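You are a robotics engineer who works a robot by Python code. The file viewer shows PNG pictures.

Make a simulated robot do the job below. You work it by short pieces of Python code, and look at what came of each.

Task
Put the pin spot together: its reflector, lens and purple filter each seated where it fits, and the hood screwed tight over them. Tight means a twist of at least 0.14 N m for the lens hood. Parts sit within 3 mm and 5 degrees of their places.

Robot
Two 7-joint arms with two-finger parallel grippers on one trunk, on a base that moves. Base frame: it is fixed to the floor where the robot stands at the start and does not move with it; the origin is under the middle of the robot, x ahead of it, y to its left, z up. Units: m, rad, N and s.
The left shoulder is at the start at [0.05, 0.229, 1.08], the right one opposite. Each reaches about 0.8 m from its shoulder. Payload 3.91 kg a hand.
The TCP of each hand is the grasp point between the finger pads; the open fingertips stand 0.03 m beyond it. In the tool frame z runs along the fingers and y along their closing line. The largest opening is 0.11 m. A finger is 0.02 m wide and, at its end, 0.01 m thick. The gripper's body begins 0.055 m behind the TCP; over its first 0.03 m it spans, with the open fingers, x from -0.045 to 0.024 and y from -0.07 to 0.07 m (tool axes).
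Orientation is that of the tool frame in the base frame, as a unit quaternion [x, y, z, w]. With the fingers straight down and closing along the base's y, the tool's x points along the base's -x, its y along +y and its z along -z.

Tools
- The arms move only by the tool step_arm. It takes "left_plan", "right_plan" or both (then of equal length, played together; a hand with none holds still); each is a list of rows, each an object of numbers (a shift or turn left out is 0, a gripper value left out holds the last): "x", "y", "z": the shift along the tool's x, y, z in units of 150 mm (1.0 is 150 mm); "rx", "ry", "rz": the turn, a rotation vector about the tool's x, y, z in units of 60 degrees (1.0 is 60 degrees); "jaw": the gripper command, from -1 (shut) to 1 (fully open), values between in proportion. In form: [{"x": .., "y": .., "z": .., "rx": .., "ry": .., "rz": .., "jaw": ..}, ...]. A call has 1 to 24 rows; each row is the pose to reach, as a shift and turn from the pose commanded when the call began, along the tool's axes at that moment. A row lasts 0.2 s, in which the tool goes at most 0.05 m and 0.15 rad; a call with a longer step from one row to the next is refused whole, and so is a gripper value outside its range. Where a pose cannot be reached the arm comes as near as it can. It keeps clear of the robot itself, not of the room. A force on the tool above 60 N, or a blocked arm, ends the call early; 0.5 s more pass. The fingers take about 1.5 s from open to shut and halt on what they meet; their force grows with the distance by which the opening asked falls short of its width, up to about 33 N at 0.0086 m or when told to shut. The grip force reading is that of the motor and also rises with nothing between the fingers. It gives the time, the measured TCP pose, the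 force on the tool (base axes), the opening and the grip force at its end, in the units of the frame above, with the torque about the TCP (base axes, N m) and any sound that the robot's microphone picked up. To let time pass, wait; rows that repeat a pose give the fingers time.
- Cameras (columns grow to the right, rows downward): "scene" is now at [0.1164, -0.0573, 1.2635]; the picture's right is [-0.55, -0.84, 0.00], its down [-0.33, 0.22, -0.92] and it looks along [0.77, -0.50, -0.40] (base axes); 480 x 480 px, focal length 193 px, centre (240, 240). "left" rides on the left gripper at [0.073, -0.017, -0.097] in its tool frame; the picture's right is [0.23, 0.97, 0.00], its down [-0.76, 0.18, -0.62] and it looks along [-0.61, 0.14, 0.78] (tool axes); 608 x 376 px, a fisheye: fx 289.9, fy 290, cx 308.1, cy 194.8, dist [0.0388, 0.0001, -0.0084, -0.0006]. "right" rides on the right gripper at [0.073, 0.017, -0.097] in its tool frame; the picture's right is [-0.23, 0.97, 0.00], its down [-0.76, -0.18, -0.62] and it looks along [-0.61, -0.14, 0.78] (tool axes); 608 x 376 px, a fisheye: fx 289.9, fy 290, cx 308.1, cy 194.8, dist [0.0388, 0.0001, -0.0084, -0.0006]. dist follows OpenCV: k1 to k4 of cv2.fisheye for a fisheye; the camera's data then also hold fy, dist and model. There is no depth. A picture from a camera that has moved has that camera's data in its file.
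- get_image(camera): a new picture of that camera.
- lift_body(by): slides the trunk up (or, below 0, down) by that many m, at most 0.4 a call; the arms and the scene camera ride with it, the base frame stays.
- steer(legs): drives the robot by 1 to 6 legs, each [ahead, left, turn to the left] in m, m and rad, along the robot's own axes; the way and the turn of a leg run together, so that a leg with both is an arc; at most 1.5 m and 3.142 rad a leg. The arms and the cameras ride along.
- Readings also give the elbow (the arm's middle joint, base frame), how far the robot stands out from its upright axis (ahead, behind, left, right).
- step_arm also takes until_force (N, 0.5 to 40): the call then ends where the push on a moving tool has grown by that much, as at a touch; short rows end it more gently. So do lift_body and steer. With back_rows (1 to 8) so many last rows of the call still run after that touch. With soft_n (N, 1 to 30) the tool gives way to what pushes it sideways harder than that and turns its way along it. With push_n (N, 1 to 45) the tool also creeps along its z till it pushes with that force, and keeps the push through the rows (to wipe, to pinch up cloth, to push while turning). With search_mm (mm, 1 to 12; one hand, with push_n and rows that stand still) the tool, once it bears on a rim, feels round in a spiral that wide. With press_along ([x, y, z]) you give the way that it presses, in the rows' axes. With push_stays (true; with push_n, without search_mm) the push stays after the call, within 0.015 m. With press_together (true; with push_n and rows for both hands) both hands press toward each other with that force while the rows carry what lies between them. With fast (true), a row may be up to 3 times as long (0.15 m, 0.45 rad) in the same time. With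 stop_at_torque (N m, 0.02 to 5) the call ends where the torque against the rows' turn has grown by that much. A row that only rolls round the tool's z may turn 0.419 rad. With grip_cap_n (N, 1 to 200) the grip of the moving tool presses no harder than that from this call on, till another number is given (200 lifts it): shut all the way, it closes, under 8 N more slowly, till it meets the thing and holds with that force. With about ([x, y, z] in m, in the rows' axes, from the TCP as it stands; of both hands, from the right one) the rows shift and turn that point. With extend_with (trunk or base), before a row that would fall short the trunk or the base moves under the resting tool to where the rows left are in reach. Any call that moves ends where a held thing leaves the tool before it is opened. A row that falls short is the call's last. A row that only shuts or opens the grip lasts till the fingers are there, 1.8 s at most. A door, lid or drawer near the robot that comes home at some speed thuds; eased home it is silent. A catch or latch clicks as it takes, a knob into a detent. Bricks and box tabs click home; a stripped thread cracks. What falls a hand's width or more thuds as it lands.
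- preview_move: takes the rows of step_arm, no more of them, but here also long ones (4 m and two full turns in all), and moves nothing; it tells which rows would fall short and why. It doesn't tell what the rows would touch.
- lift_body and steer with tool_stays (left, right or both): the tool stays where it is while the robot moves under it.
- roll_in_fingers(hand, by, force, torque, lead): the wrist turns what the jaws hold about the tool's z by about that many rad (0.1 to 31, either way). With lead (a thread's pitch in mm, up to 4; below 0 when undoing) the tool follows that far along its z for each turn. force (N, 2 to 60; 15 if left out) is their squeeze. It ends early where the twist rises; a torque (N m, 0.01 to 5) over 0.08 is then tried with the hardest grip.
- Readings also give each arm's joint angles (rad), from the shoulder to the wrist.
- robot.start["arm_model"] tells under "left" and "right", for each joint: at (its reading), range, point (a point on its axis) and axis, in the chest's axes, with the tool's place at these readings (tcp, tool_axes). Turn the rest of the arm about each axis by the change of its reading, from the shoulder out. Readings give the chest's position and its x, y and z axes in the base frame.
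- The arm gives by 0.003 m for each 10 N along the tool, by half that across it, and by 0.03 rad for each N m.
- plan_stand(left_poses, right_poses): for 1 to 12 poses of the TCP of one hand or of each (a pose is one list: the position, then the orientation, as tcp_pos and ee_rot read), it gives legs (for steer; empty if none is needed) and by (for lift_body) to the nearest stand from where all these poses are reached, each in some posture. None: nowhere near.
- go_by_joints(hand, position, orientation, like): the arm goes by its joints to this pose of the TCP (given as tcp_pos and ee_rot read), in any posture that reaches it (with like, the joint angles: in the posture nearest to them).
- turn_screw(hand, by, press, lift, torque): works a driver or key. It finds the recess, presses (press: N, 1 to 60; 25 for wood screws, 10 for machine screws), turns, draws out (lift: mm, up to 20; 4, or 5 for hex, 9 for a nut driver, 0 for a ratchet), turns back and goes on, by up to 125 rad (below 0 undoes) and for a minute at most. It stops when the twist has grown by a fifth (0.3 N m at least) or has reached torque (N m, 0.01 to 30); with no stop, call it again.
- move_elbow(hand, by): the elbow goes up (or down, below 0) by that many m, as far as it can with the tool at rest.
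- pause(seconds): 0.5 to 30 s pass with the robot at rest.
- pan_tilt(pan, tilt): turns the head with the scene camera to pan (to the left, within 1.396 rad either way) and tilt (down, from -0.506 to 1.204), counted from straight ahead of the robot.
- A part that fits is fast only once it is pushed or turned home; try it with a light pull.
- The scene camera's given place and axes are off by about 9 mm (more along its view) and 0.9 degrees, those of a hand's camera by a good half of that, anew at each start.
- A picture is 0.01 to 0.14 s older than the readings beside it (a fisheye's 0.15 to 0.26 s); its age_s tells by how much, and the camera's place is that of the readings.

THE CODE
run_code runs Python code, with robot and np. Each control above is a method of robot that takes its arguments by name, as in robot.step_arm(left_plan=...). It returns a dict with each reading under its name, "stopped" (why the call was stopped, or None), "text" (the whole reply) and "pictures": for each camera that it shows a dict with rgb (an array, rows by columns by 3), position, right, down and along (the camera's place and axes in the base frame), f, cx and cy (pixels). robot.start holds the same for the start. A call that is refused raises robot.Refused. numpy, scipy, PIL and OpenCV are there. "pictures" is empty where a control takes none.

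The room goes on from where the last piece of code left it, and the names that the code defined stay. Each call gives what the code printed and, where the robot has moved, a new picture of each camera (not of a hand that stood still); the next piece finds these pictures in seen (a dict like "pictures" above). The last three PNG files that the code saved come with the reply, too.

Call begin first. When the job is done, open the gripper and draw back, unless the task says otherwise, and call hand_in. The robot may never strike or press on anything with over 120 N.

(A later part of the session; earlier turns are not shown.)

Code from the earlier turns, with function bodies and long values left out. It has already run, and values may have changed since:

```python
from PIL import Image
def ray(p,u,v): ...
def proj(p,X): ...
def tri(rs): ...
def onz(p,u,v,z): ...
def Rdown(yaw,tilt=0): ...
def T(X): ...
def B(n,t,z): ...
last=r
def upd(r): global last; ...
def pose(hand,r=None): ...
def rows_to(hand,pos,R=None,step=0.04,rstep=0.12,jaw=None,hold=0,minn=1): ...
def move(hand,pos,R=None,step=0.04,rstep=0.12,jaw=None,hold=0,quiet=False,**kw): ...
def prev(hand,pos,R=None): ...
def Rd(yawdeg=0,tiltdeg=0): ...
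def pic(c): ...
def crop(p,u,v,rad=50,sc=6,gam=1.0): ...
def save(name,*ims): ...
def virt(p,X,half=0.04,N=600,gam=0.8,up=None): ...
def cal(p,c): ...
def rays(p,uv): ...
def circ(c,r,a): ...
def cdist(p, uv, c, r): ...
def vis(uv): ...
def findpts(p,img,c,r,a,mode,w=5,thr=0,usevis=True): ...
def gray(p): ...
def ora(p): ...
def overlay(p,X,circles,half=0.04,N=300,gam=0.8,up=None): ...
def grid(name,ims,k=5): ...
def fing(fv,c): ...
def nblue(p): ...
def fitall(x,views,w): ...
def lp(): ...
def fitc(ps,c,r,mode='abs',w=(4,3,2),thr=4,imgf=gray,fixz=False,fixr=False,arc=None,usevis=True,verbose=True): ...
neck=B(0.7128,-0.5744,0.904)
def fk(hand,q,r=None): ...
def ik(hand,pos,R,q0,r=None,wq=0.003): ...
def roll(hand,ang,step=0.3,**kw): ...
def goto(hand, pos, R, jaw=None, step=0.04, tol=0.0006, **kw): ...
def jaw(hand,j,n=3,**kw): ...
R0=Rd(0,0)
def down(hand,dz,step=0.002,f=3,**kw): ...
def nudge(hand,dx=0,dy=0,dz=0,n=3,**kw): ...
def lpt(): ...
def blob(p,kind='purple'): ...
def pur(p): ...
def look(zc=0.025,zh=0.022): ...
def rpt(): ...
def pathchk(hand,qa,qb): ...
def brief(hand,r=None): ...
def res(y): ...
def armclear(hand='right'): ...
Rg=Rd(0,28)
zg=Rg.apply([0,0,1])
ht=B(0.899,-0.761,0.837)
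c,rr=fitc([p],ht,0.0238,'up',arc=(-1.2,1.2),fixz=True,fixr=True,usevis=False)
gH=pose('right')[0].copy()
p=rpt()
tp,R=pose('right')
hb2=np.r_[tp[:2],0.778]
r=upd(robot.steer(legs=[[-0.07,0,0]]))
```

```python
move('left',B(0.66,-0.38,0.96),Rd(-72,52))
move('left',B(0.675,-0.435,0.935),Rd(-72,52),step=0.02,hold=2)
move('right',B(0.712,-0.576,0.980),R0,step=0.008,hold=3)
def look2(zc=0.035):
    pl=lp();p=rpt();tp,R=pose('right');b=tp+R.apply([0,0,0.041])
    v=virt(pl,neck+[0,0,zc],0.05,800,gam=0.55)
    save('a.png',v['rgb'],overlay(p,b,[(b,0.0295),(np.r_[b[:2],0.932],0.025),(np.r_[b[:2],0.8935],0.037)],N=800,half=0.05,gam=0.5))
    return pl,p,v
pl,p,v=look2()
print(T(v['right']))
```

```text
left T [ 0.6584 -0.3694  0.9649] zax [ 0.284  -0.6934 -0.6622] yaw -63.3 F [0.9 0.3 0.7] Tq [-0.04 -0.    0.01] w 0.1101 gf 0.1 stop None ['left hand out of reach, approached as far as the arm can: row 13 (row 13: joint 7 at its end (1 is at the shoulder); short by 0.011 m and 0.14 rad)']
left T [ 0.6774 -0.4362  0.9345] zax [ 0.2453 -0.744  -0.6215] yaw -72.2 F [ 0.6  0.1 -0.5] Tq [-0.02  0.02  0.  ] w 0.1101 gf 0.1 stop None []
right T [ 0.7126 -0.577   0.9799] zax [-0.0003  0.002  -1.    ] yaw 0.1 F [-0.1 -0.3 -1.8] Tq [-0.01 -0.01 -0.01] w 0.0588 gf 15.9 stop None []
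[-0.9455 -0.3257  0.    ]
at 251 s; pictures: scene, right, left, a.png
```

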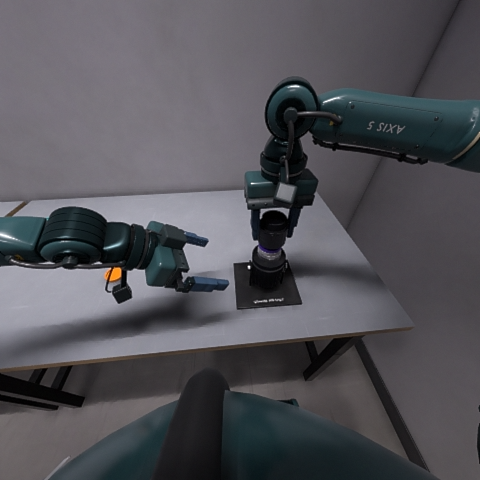

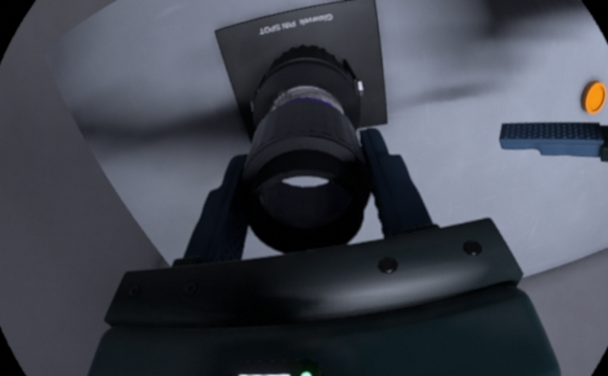

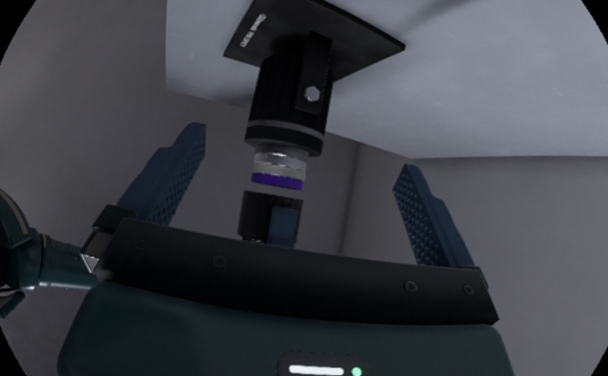

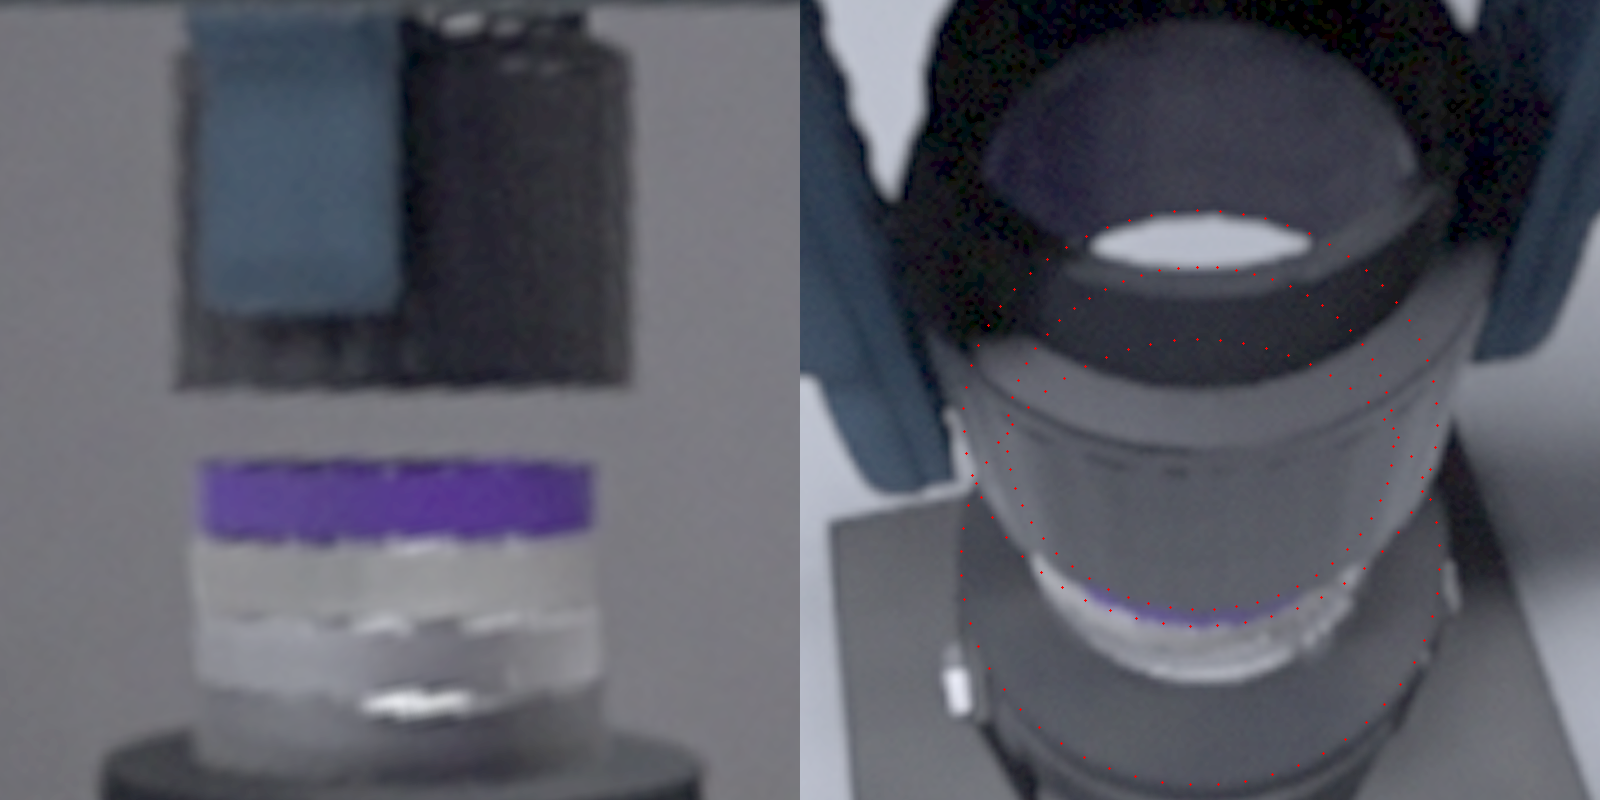

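```python
nudge('right',-0.0006,0.0003,0.005,n=4)
pl,p,v=look2();Image.open('a.png').save('b.png')
down('right',0.020,step=0.001,f=2.5)
pl,p,v=look2(0.025)
```

```text
right T [ 0.7127 -0.5749  0.9746] zax [-0.0003  0.002  -1.    ] yaw 0.1 F [-0.8 -0.5 -0.4] Tq [-0.01 -0.   -0.03] w 0.0588 gf 15.5 stop None []
right T [ 0.7121 -0.5755  0.9551] zax [-0.0003  0.002  -1.    ] yaw 0.1 F [ 0.9  0.3 -1.1] Tq [-0.02  0.02 -0.03] w 0.0588 gf 16.0 stop None []
at 256 s; pictures: scene, right, b.png, a.png
```

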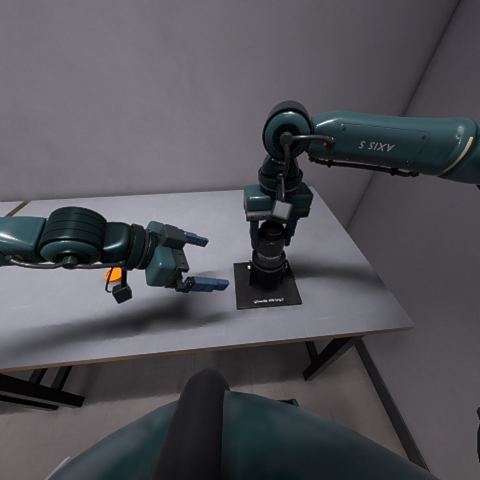

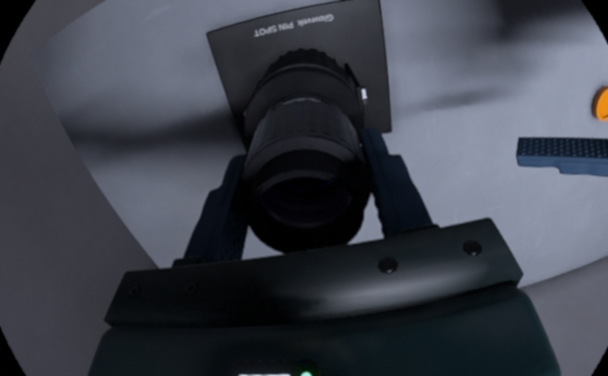

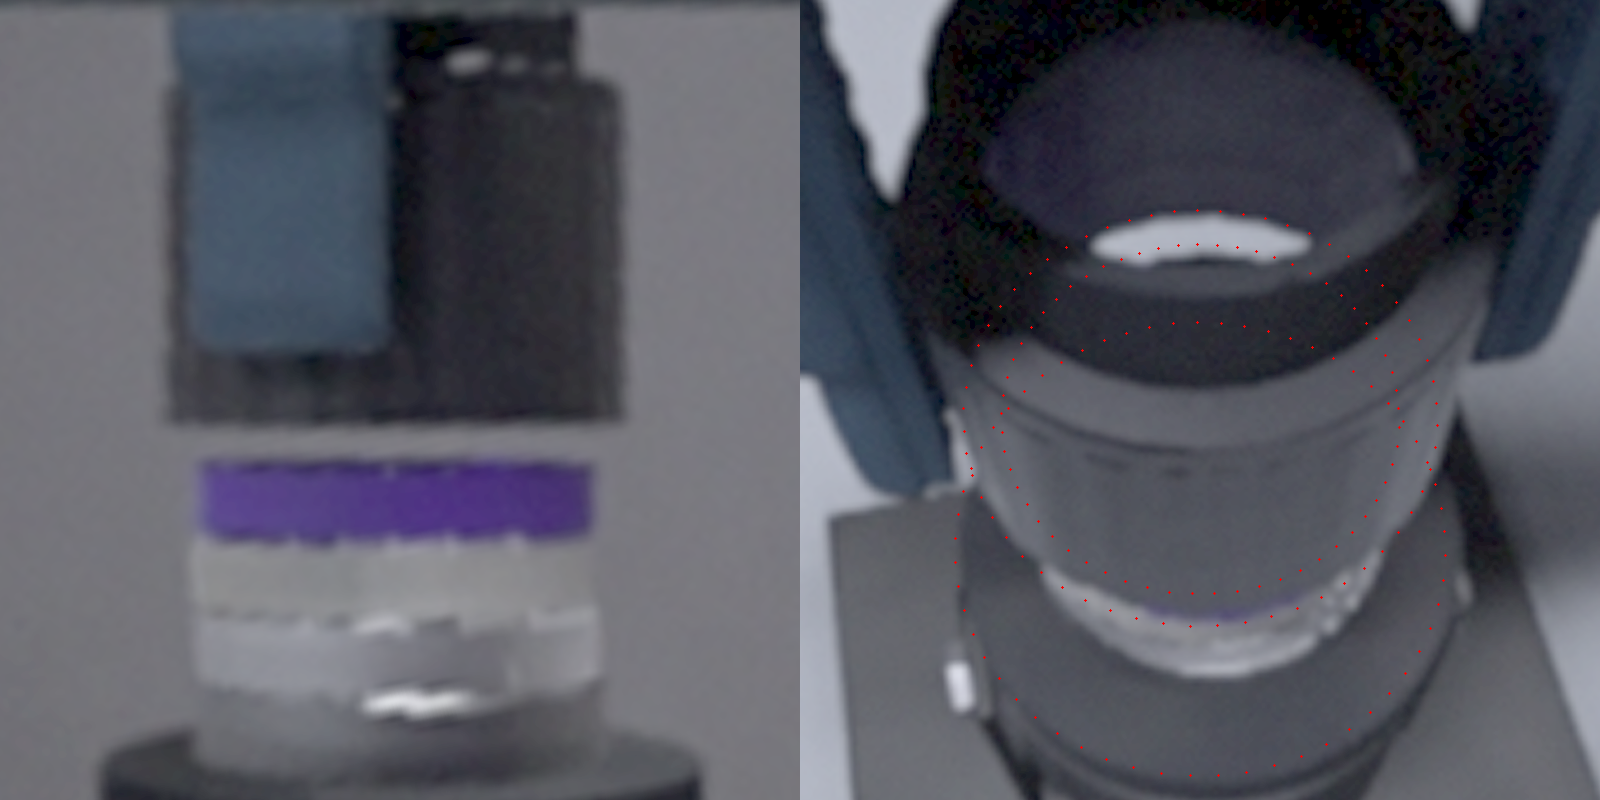

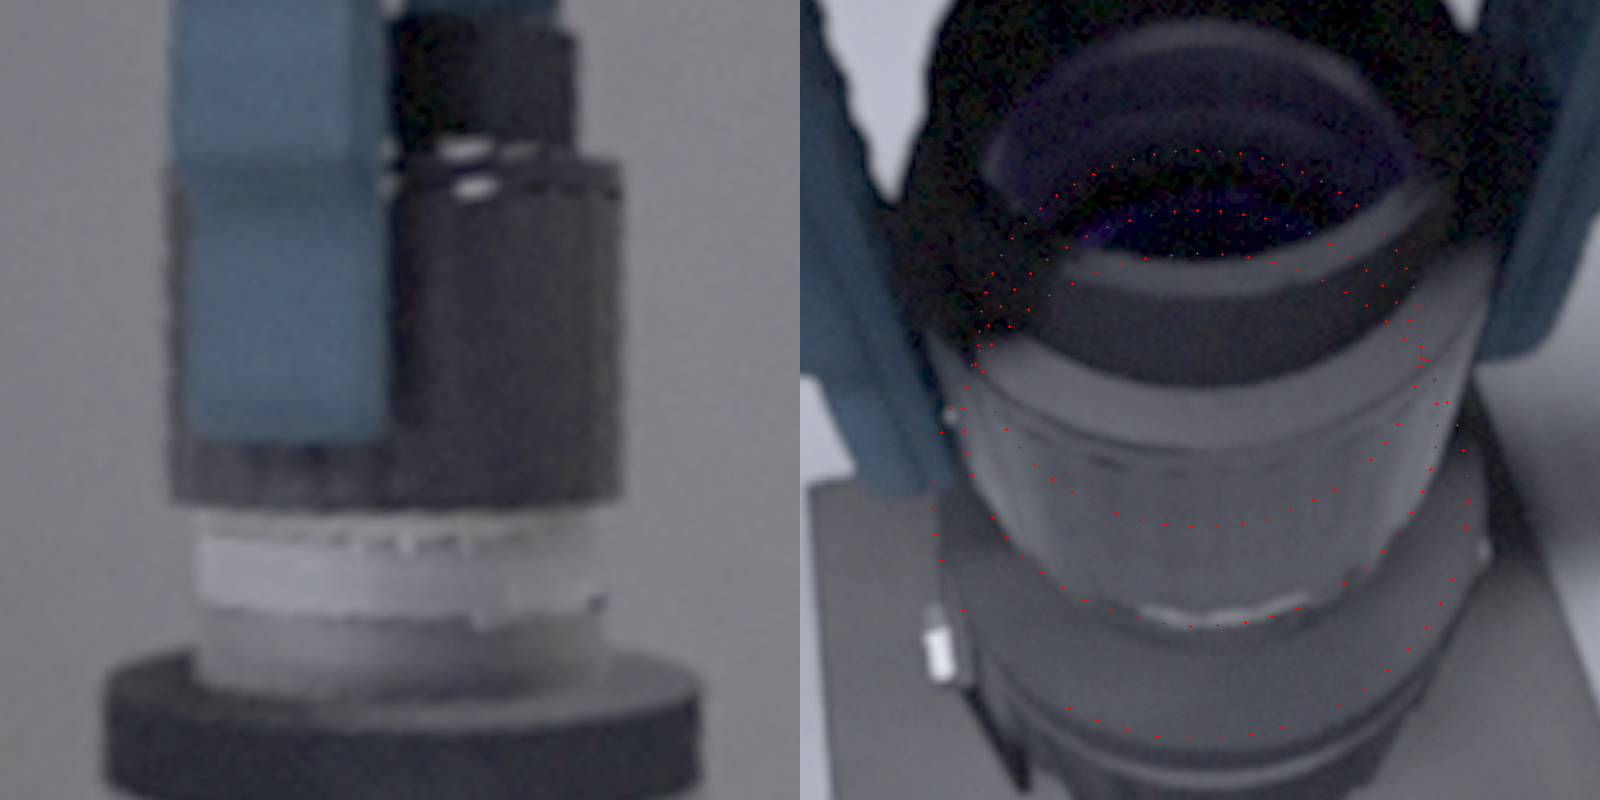

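```python
nudge('right',0.0003,-0.0009,0.001,n=3)
down('right',0.024,step=0.001,f=3)
print(last['text'])
pl,p,v=look2(0.025)
```

```text
right T [ 0.7113 -0.5752  0.9533] zax [-0.0003  0.002  -1.    ] yaw 0.1 F [ 0.3  0.2 -1.5] Tq [ 0.   -0.01  0.  ] w 0.0588 gf 15.5 stop None []
right T [ 0.712  -0.5759  0.9374] zax [-0.0003  0.002  -1.    ] yaw 0.1 F [-1.8 -0.5  1.3] Tq [-0.03  0.06 -0.03] w 0.0588 gf 15.6 stop stopped in row 18 (right hand): the force on the tool changed by as much as was asked; the commanded pose now lies on the row's line, as far along as the tool got []
time: 261.1
left_tcp_pos: [0.518, -0.6168, 0.9346]
left_ee_rot: [0.632, 0.642, -0.303, 0.311]
left_wrist_force: [0.2, -0.3, -0.3]
left_wrist_torque: [0.03, -0.01, 0.0]
left_grip_width: 0.1101
left_grip_force: 0.2
left_joint angles: [1.724, 0.901, -1.845, 2.281, -1.798, 0.506, -2.896]
left_elbow: [0.527, -0.1716, 1.1056]
right_tcp_pos: [0.51, -0.7606, 0.9374]
right_ee_rot: [0.149, 0.989, 0.001, 0.0]
right_wrist_force: [-1.9, 0.1, 1.3]
right_wrist_torque: [-0.01, 0.07, -0.03]
right_grip_width: 0.0588
right_grip_force: 15.6
right_joint angles: [1.703, 0.609, -1.576, 1.89, -1.443, 1.602, -1.862]
right_elbow: [0.3243, -0.9964, 1.1125]
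right joints allow a turn about the tool's z of: [4.887, -1.047]
trunk travel left (down, up): [-0.3, 0.203]
robot x, y, heading: [0.1457, -0.5316, -0.307]
stands out: [0.462, 0.295, 0.525, 0.447]
chest position: [0.1431, -0.533, 1.0817]
chest axes: [[0.9543, -0.2989, 0.0002], [0.2989, 0.9543, 0.0], [-0.0002, 0.0001, 1.0]]
head pan, tilt: [-0.099, 0.752]
stopped in row 18 (right hand): the force on the tool changed by as much as was asked; the commanded pose now lies on the row's line, as far along as the tool got
at 261 s; pictures: scene, right, a.png
```

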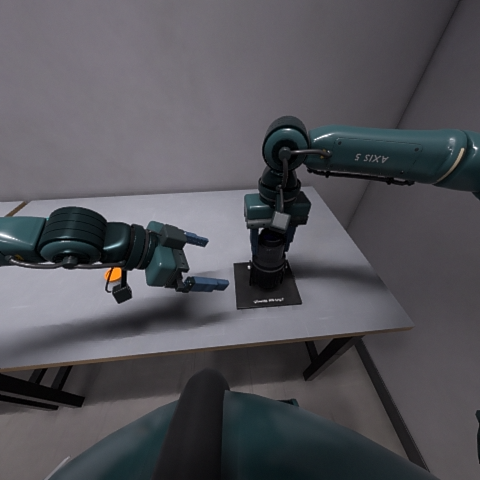

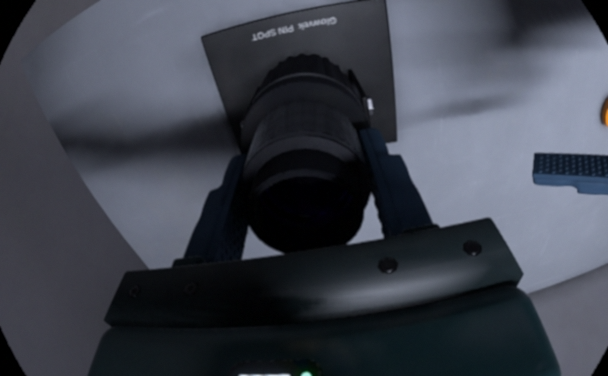

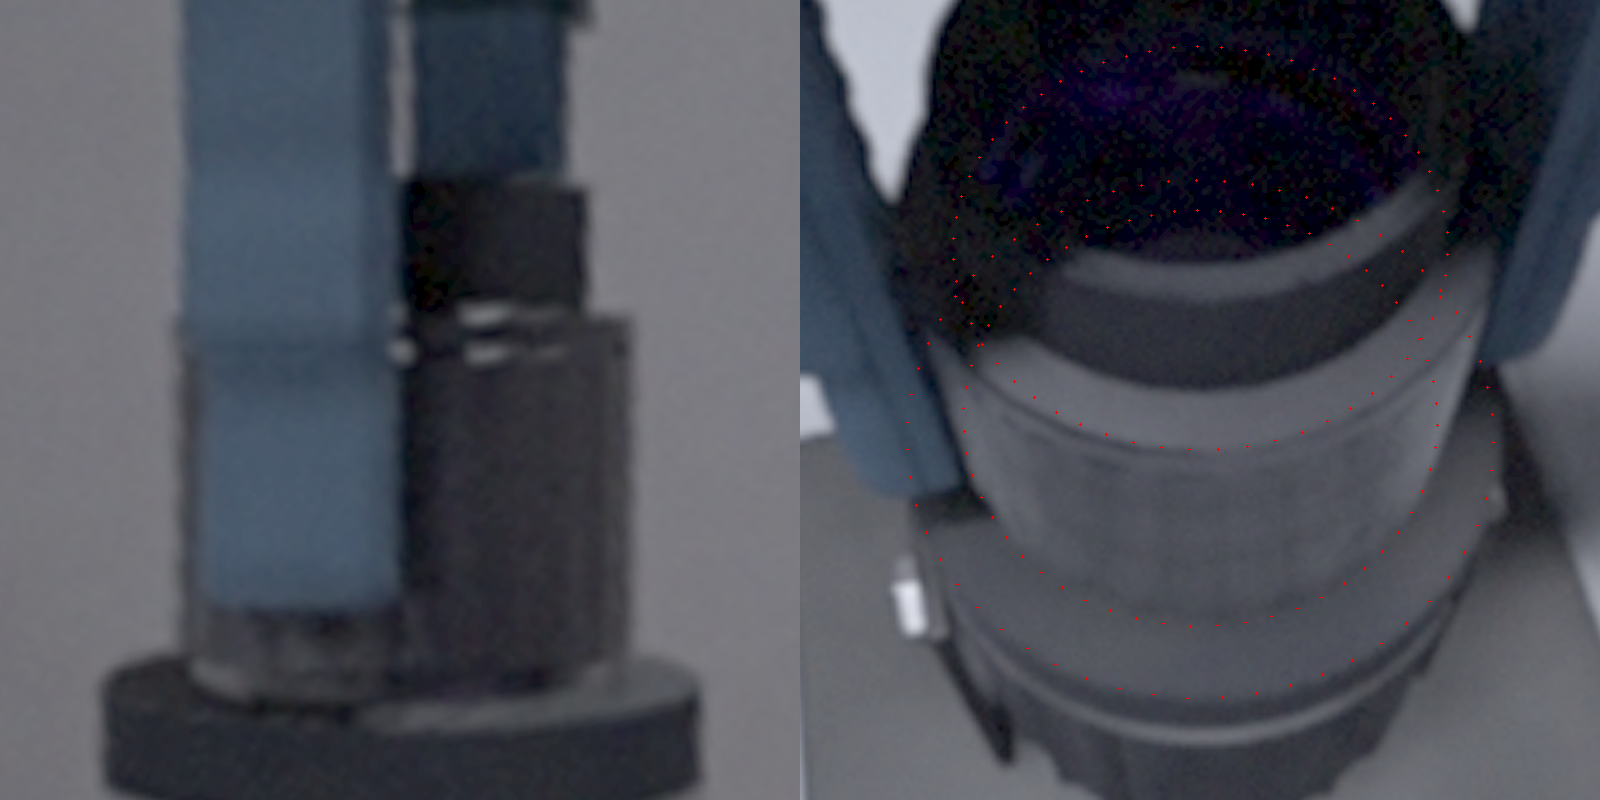

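```python
move('left',B(0.668,-0.405,0.915),Rd(-68,52),step=0.02,hold=1)
def side(name='a.png',extra=None):
    pl=lp();v=virt(pl,neck+[0,0,0.015],0.05,800,gam=0.55);return v['rgb']
SV=[side()]
def turn(ang,step=0.1,push=4,tq=0.1,**kw):
    n=int(np.ceil(abs(ang)/step));assert n<=24
    rows=[dict(rz=float(ang*i/n/np.radians(60))) for i in range(1,n+1)]
    k=dict(stop_at_torque=tq)
    if push: k['push_n']=push
    r=upd(robot.step_arm(right_plan=rows,**k,**kw));brief('right');return r
r=turn(np.radians(90))
print(r['text'].split('\n')[-3:])
SV.append(side());save('a.png',*SV)
```

```text
left T [ 0.6674 -0.4039  0.9151] zax [ 0.2945 -0.7314 -0.6151] yaw -68.2 F [-0.5  0.  -0.3] Tq [-0.04 -0.01 -0.01] w 0.1101 gf 0.1 stop None []
right T [ 0.7122 -0.5758  0.9372] zax [ 0.0024  0.0032 -1.    ] yaw -89.9 F [-2.5 -0.1  1.7] Tq [-0.01 -0.    0.02] w 0.0588 gf 15.9 stop None []
['chest position: [0.1429, -0.5329, 1.0816]', 'chest axes: [[0.9543, -0.2989, 0.0004], [0.2989, 0.9543, -0.0001], [-0.0004, 0.0002, 1.0]]', 'head pan, tilt: [-0.099, 0.752]']
at 265 s; pictures: scene, right, left, a.png
```

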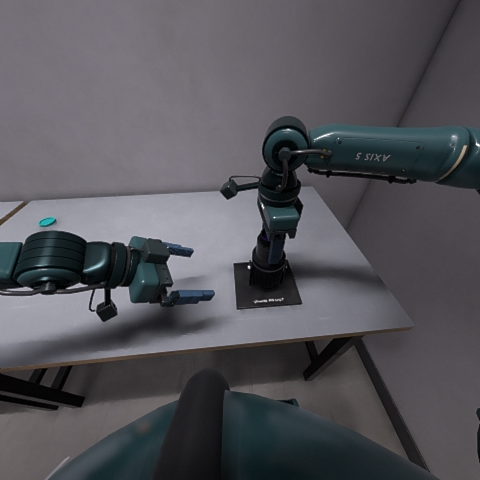

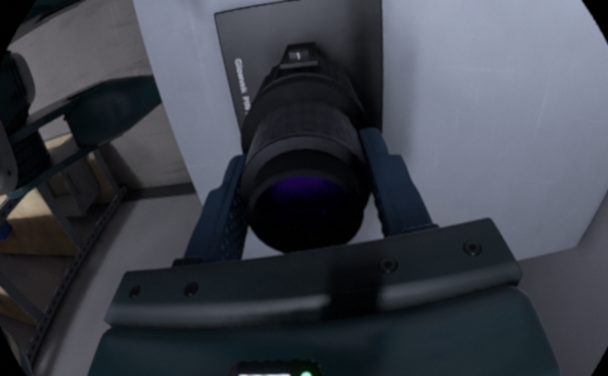

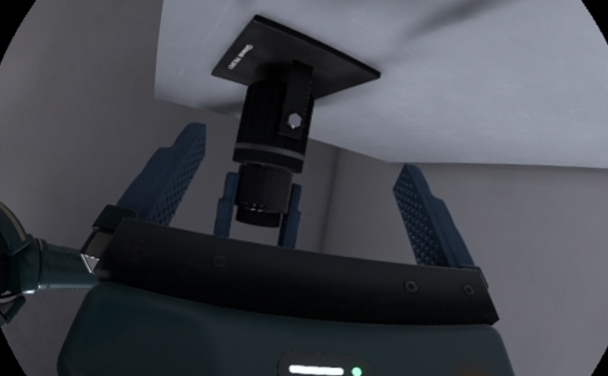

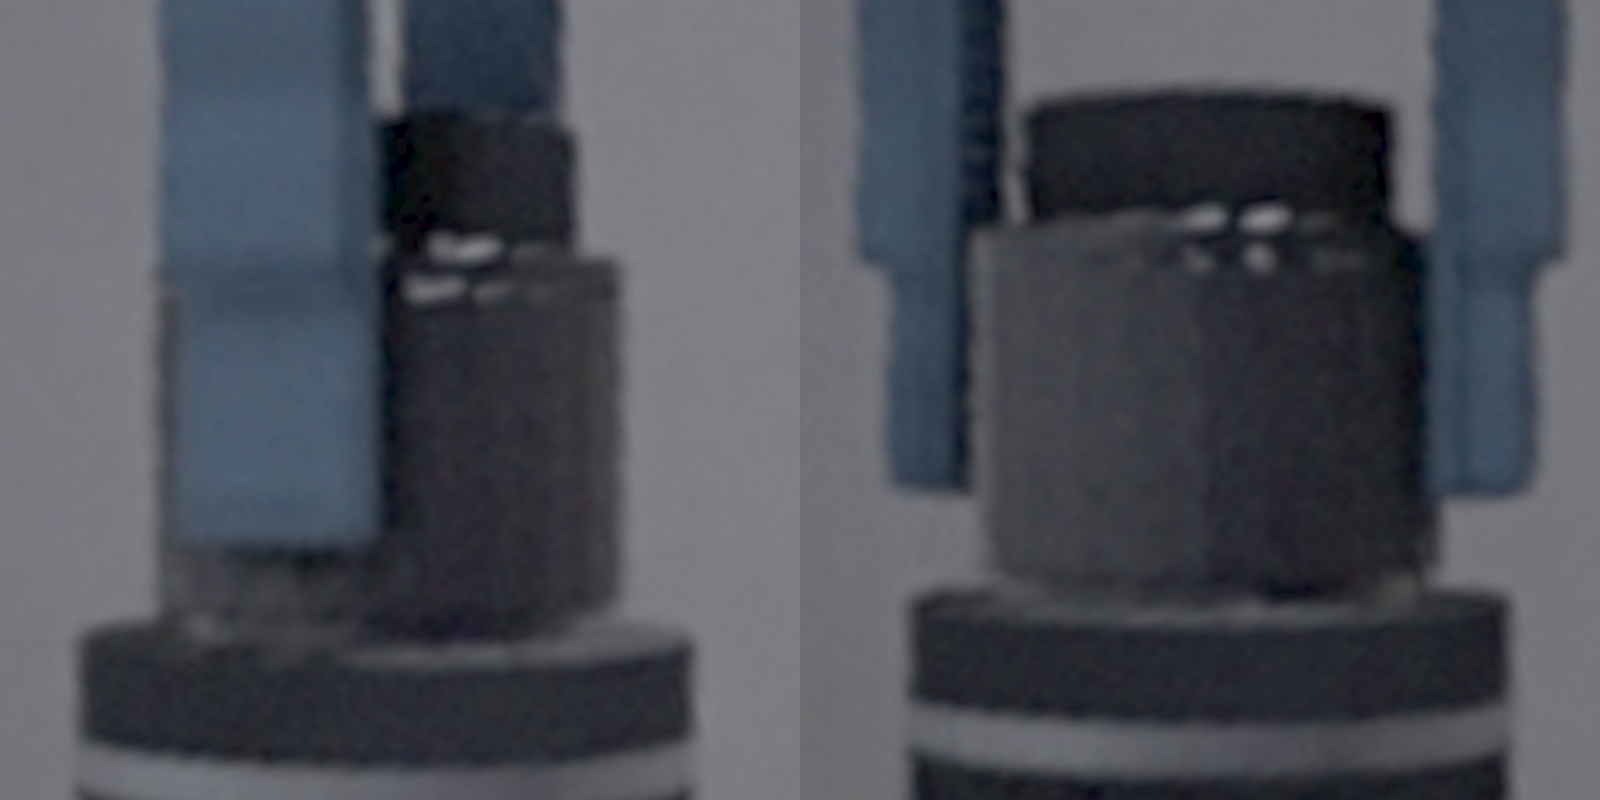

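```python
for i in range(2):
    r=turn(np.radians(90))
    if r['stopped']: break
SV.append(side());save('a.png',*SV[-2:])
print([l for l in r['text'].split('\n') if 'allow' in l])
```

```text
right T [ 0.7123 -0.5758  0.9369] zax [ 0.0023 -0.0017 -1.    ] yaw 180.1 F [-2.9 -0.3  2.8] Tq [0.   0.02 0.02] w 0.0588 gf 15.3 stop None []
right T [ 0.7119 -0.5759  0.9367] zax [-0.0024 -0.0032 -1.    ] yaw 89.9 F [-3.9  0.7  2.6] Tq [-0.02  0.02  0.04] w 0.0588 gf 16.3 stop None []
["right joints allow a turn about the tool's z of: [0.175, -5.76]"]
at 273 s; pictures: scene, right, a.png
```

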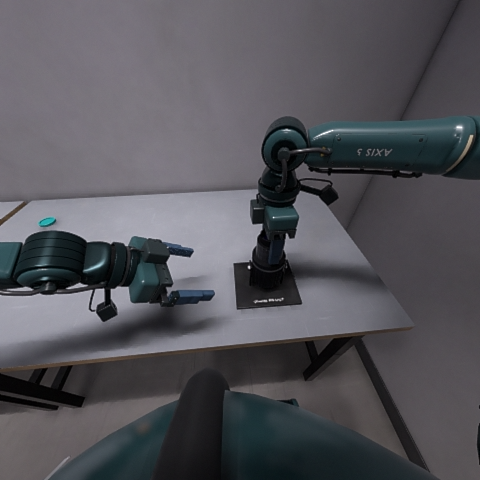

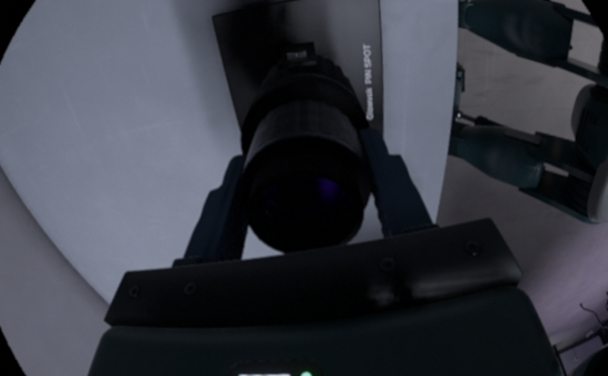

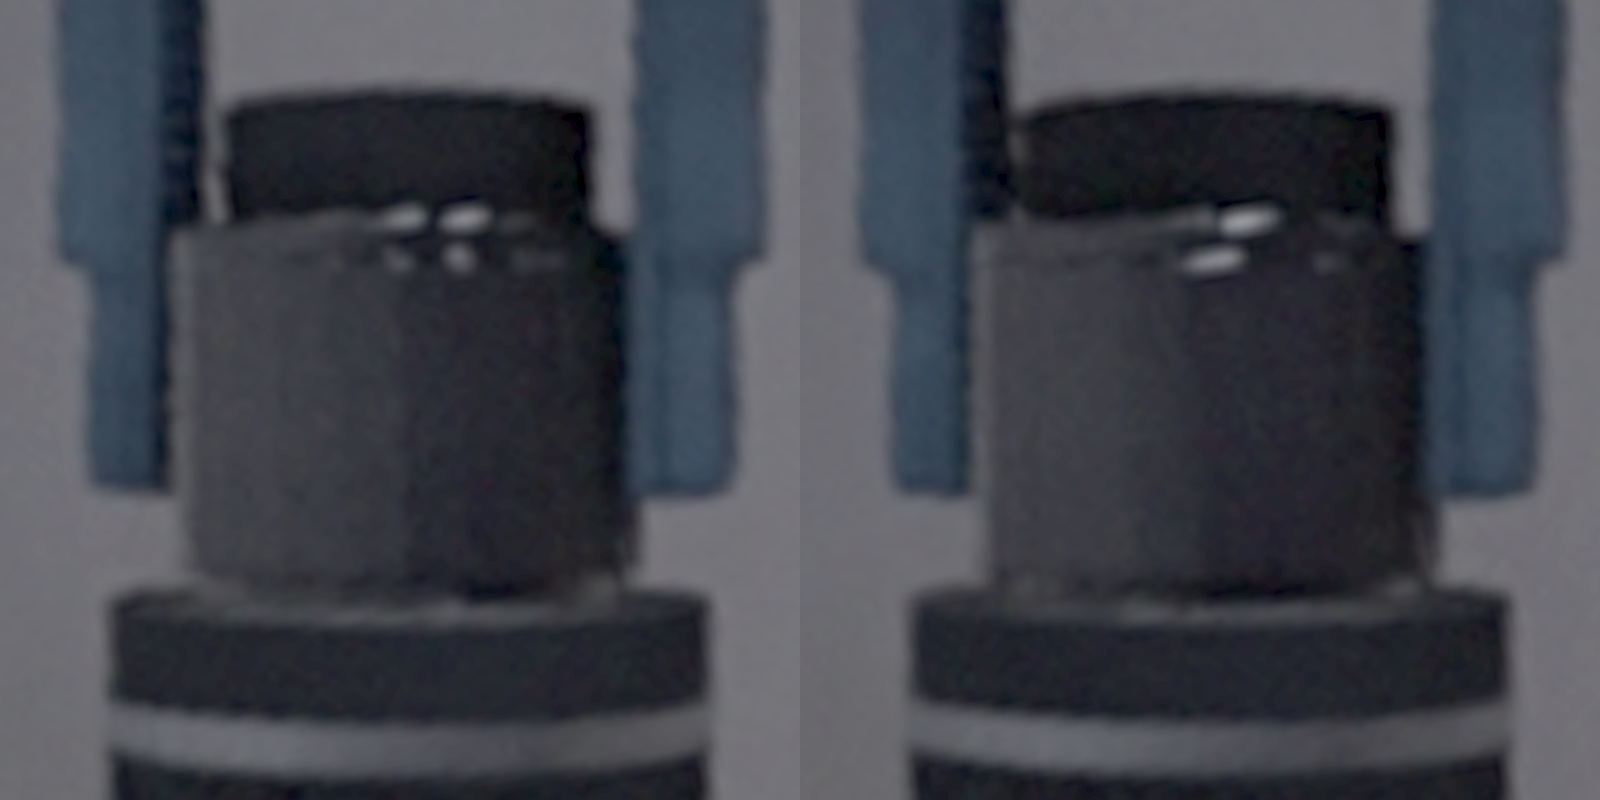

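```python
total=270
def rewind(deg,dn=0.0):
    jaw('right',0.4)
    roll('right',np.radians(-deg),step=0.3)
    if dn: nudge('right',dn,0,0)
    jaw('right',0.2,n=1)
    jaw('right',-1,grip_cap_n=20)
rewind(270,0.0004)
for i in range(3):
    r=turn(np.radians(90))
    if r['stopped']: break
SV.append(side());save('a.png',*SV[-2:])
print([l for l in r['text'].split('\n') if 'allow' in l])
```

```text
right T [ 0.7118 -0.576   0.9368] zax [-0.0024 -0.0032 -1.    ] yaw 89.9 F [ 0.1  0.6 -0.2] Tq [-0.01 -0.01  0.  ] w 0.0767 gf 0.0 stop None []
right T [ 0.7127 -0.5762  0.9354] zax [ 0.0009 -0.0059 -1.    ] yaw -0.1 F [-0.2  0.4 -0.6] Tq [-0.01 -0.06  0.  ] w 0.0767 gf 0.0 stop None []
right T [ 0.7127 -0.5762  0.9354] zax [ 0.0009 -0.0059 -1.    ] yaw -0.1 F [ 0.6 -0.5  0.9] Tq [ 0.02 -0.03  0.03] w 0.0654 gf 0.0 stop None []
right T [ 0.7127 -0.5764  0.9354] zax [ 0.0009 -0.0059 -1.    ] yaw -0.1 F [ 0.8  0.  -0.1] Tq [ 0.   -0.01  0.  ] w 0.0585 gf 19.1 stop None []
right T [ 0.7124 -0.5762  0.9355] zax [-0.0052 -0.0036 -1.    ] yaw -90.0 F [-2.9 -3.   2. ] Tq [ 0.01 -0.01  0.06] w 0.0585 gf 19.7 stop None []
right T [ 0.7115 -0.5775  0.9349] zax [-0.0026  0.0037 -1.    ] yaw 180.1 F [-2.5 -0.9  5.1] Tq [ 0.   -0.01  0.03] w 0.0585 gf 18.8 stop None []
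right T [ 0.7123 -0.5752  0.9346] zax [ 0.0012  0.0016 -1.    ] yaw 89.8 F [-2.   3.3  3.9] Tq [-0.03  0.06  0.01] w 0.0586 gf 19.6 stop None []
["right joints allow a turn about the tool's z of: [0.175, -5.76]"]
at 291 s; pictures: scene, a.png
```

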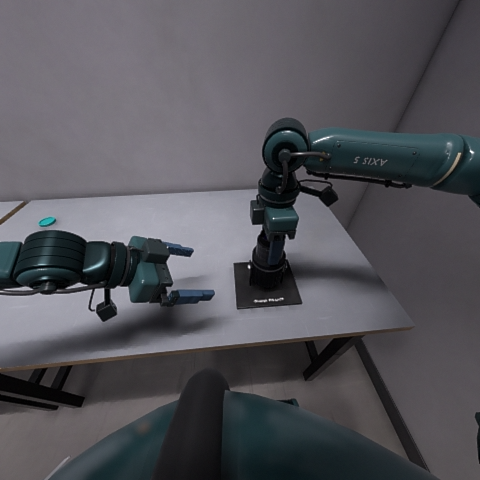

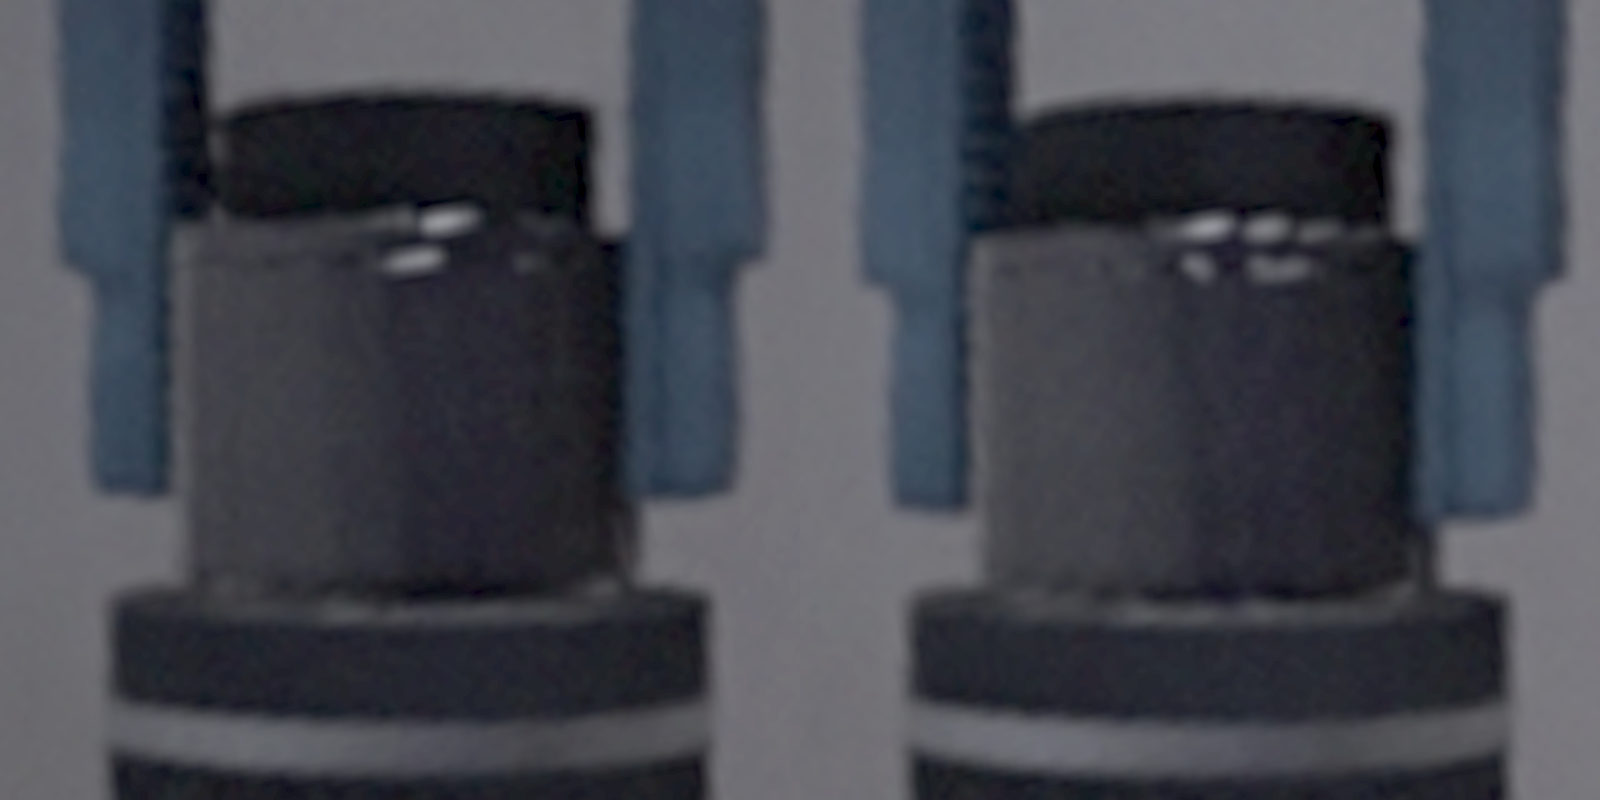

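```python
def rewind(deg,dx=0.0,dy=0.0,dz=-0.0013):
    jaw('right',0.4)
    roll('right',np.radians(-deg),step=0.3)
    nudge('right',dx,dy,dz)
    jaw('right',0.2,n=1)
    jaw('right',-1,grip_cap_n=20)
rewind(270,0.0002)
for i in range(3):
    r=turn(np.radians(90),step=0.08)
    if r['stopped']: break
SV.append(side());save('a.png',*SV[-2:])
print([l for l in r['text'].split('\n') if 'allow' in l])
```

```text
right T [ 0.7122 -0.5751  0.9347] zax [ 0.0012  0.0016 -1.    ] yaw 89.7 F [-0.9 -0.7  1.6] Tq [-0.01 -0.01  0.  ] w 0.0766 gf 0.1 stop None []
right T [ 0.7124 -0.5769  0.9343] zax [ 0.0006 -0.004  -1.    ] yaw -0.2 F [0.1 0.3 0.1] Tq [-0.04 -0.01  0.  ] w 0.0766 gf 0.0 stop None []
right T [ 0.7124 -0.5768  0.9343] zax [ 0.0006 -0.004  -1.    ] yaw -0.2 F [ 1.  -0.2  0.3] Tq [0.03 0.01 0.01] w 0.0656 gf 0.0 stop None []
right T [ 0.7125 -0.5767  0.9343] zax [ 0.0006 -0.004  -1.    ] yaw -0.2 F [-0.1 -0.8 -0.4] Tq [ 0.02  0.04 -0.03] w 0.0585 gf 18.9 stop None []
right T [ 0.7124 -0.5777  0.9336] zax [ 0.0012  0.0016 -1.    ] yaw -90.0 F [-0.4 -0.5  4.5] Tq [-0.02  0.03  0.06] w 0.0585 gf 19.7 stop None []
right T [ 0.7118 -0.5751  0.9331] zax [ 0.0017  0.0023 -1.    ] yaw 179.9 F [-3.  -0.1  5.3] Tq [-0.02  0.04  0.03] w 0.0585 gf 19.1 stop None []
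right T [ 0.712  -0.5743  0.9333] zax [ 0.0028  0.0004 -1.    ] yaw 90.1 F [0.6 2.8 3.7] Tq [-0.03  0.03  0.03] w 0.0585 gf 19.2 stop None []
["right joints allow a turn about the tool's z of: [0.0, -5.76]"]
at 312 s; pictures: scene, a.png
```

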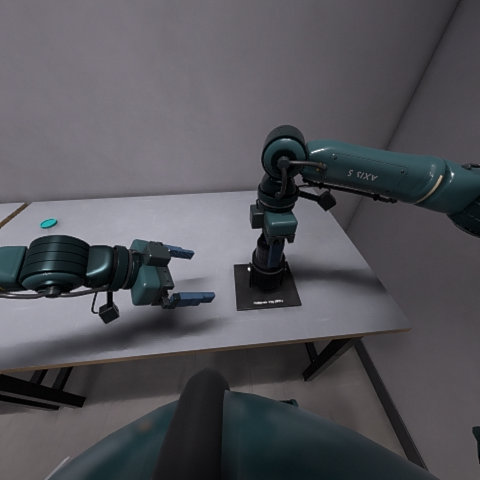

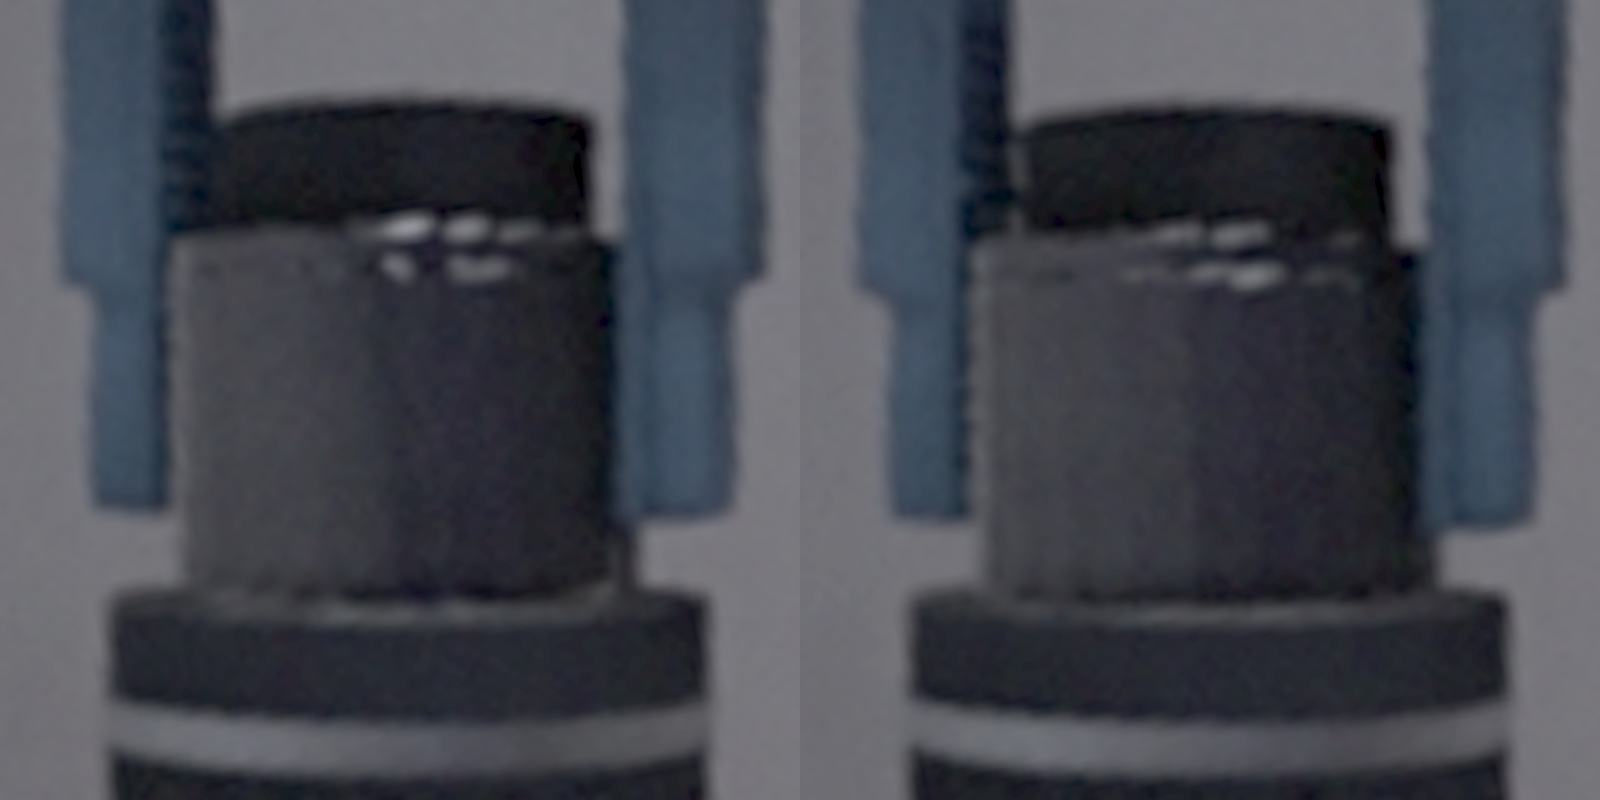

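```python
rewind(270,0.0,0.0003,-0.0016)
for i in range(3):
    r=turn(np.radians(80),step=0.06)
    if r['stopped']: break
SV.append(side());save('a.png',*SV[-2:])
print([l for l in r['text'].split('\n') if 'allow' in l]);armclear()
```

```text
right T [ 0.712  -0.5742  0.9333] zax [ 0.0028  0.0004 -1.    ] yaw 89.9 F [-0.1  0.2 -0.1] Tq [ 0.03  0.02 -0.01] w 0.0766 gf 0.0 stop None []
right T [ 0.7108 -0.577   0.933 ] zax [ 0.0034  0.0045 -1.    ] yaw -0.2 F [0.5 0.4 0.7] Tq [-0.02 -0.02  0.  ] w 0.0766 gf 0.0 stop None []
right T [ 0.7108 -0.577   0.9331] zax [ 0.0034  0.0045 -1.    ] yaw -0.2 F [ 0.3 -0.3 -0.1] Tq [-0.    0.01  0.01] w 0.0656 gf 0.1 stop None []
right T [ 0.7108 -0.5768  0.9331] zax [ 0.0034  0.0045 -1.    ] yaw -0.2 F [ 0.6 -0.5 -0.3] Tq [ 0.02 -0.02  0.02] w 0.0587 gf 19.4 stop None []
right T [ 0.7108 -0.5768  0.9329] zax [ 0.0045 -0.0004 -1.    ] yaw -79.9 F [0.2 1.  4.3] Tq [-0.07  0.03  0.01] w 0.0587 gf 19.6 stop None []
right T [ 0.7108 -0.5768  0.9326] zax [ 0.0013 -0.0038 -1.    ] yaw -159.8 F [-0.1 -0.3  2.8] Tq [-0.05  0.04  0.02] w 0.0587 gf 19.2 stop None []
right T [ 0.7112 -0.5758  0.9315] zax [-0.0033 -0.003  -1.    ] yaw 120.1 F [ 0.2 -0.   4.5] Tq [-0.    0.04  0.04] w 0.0587 gf 18.9 stop None []
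["right joints allow a turn about the tool's z of: [0.698, -5.236]"]
elbow [ 0.6107 -0.8515  1.0634] wrist [ 0.7115 -0.5745  1.1228] axis to stack 0.2
at 335 s; pictures: scene, right, a.png
```

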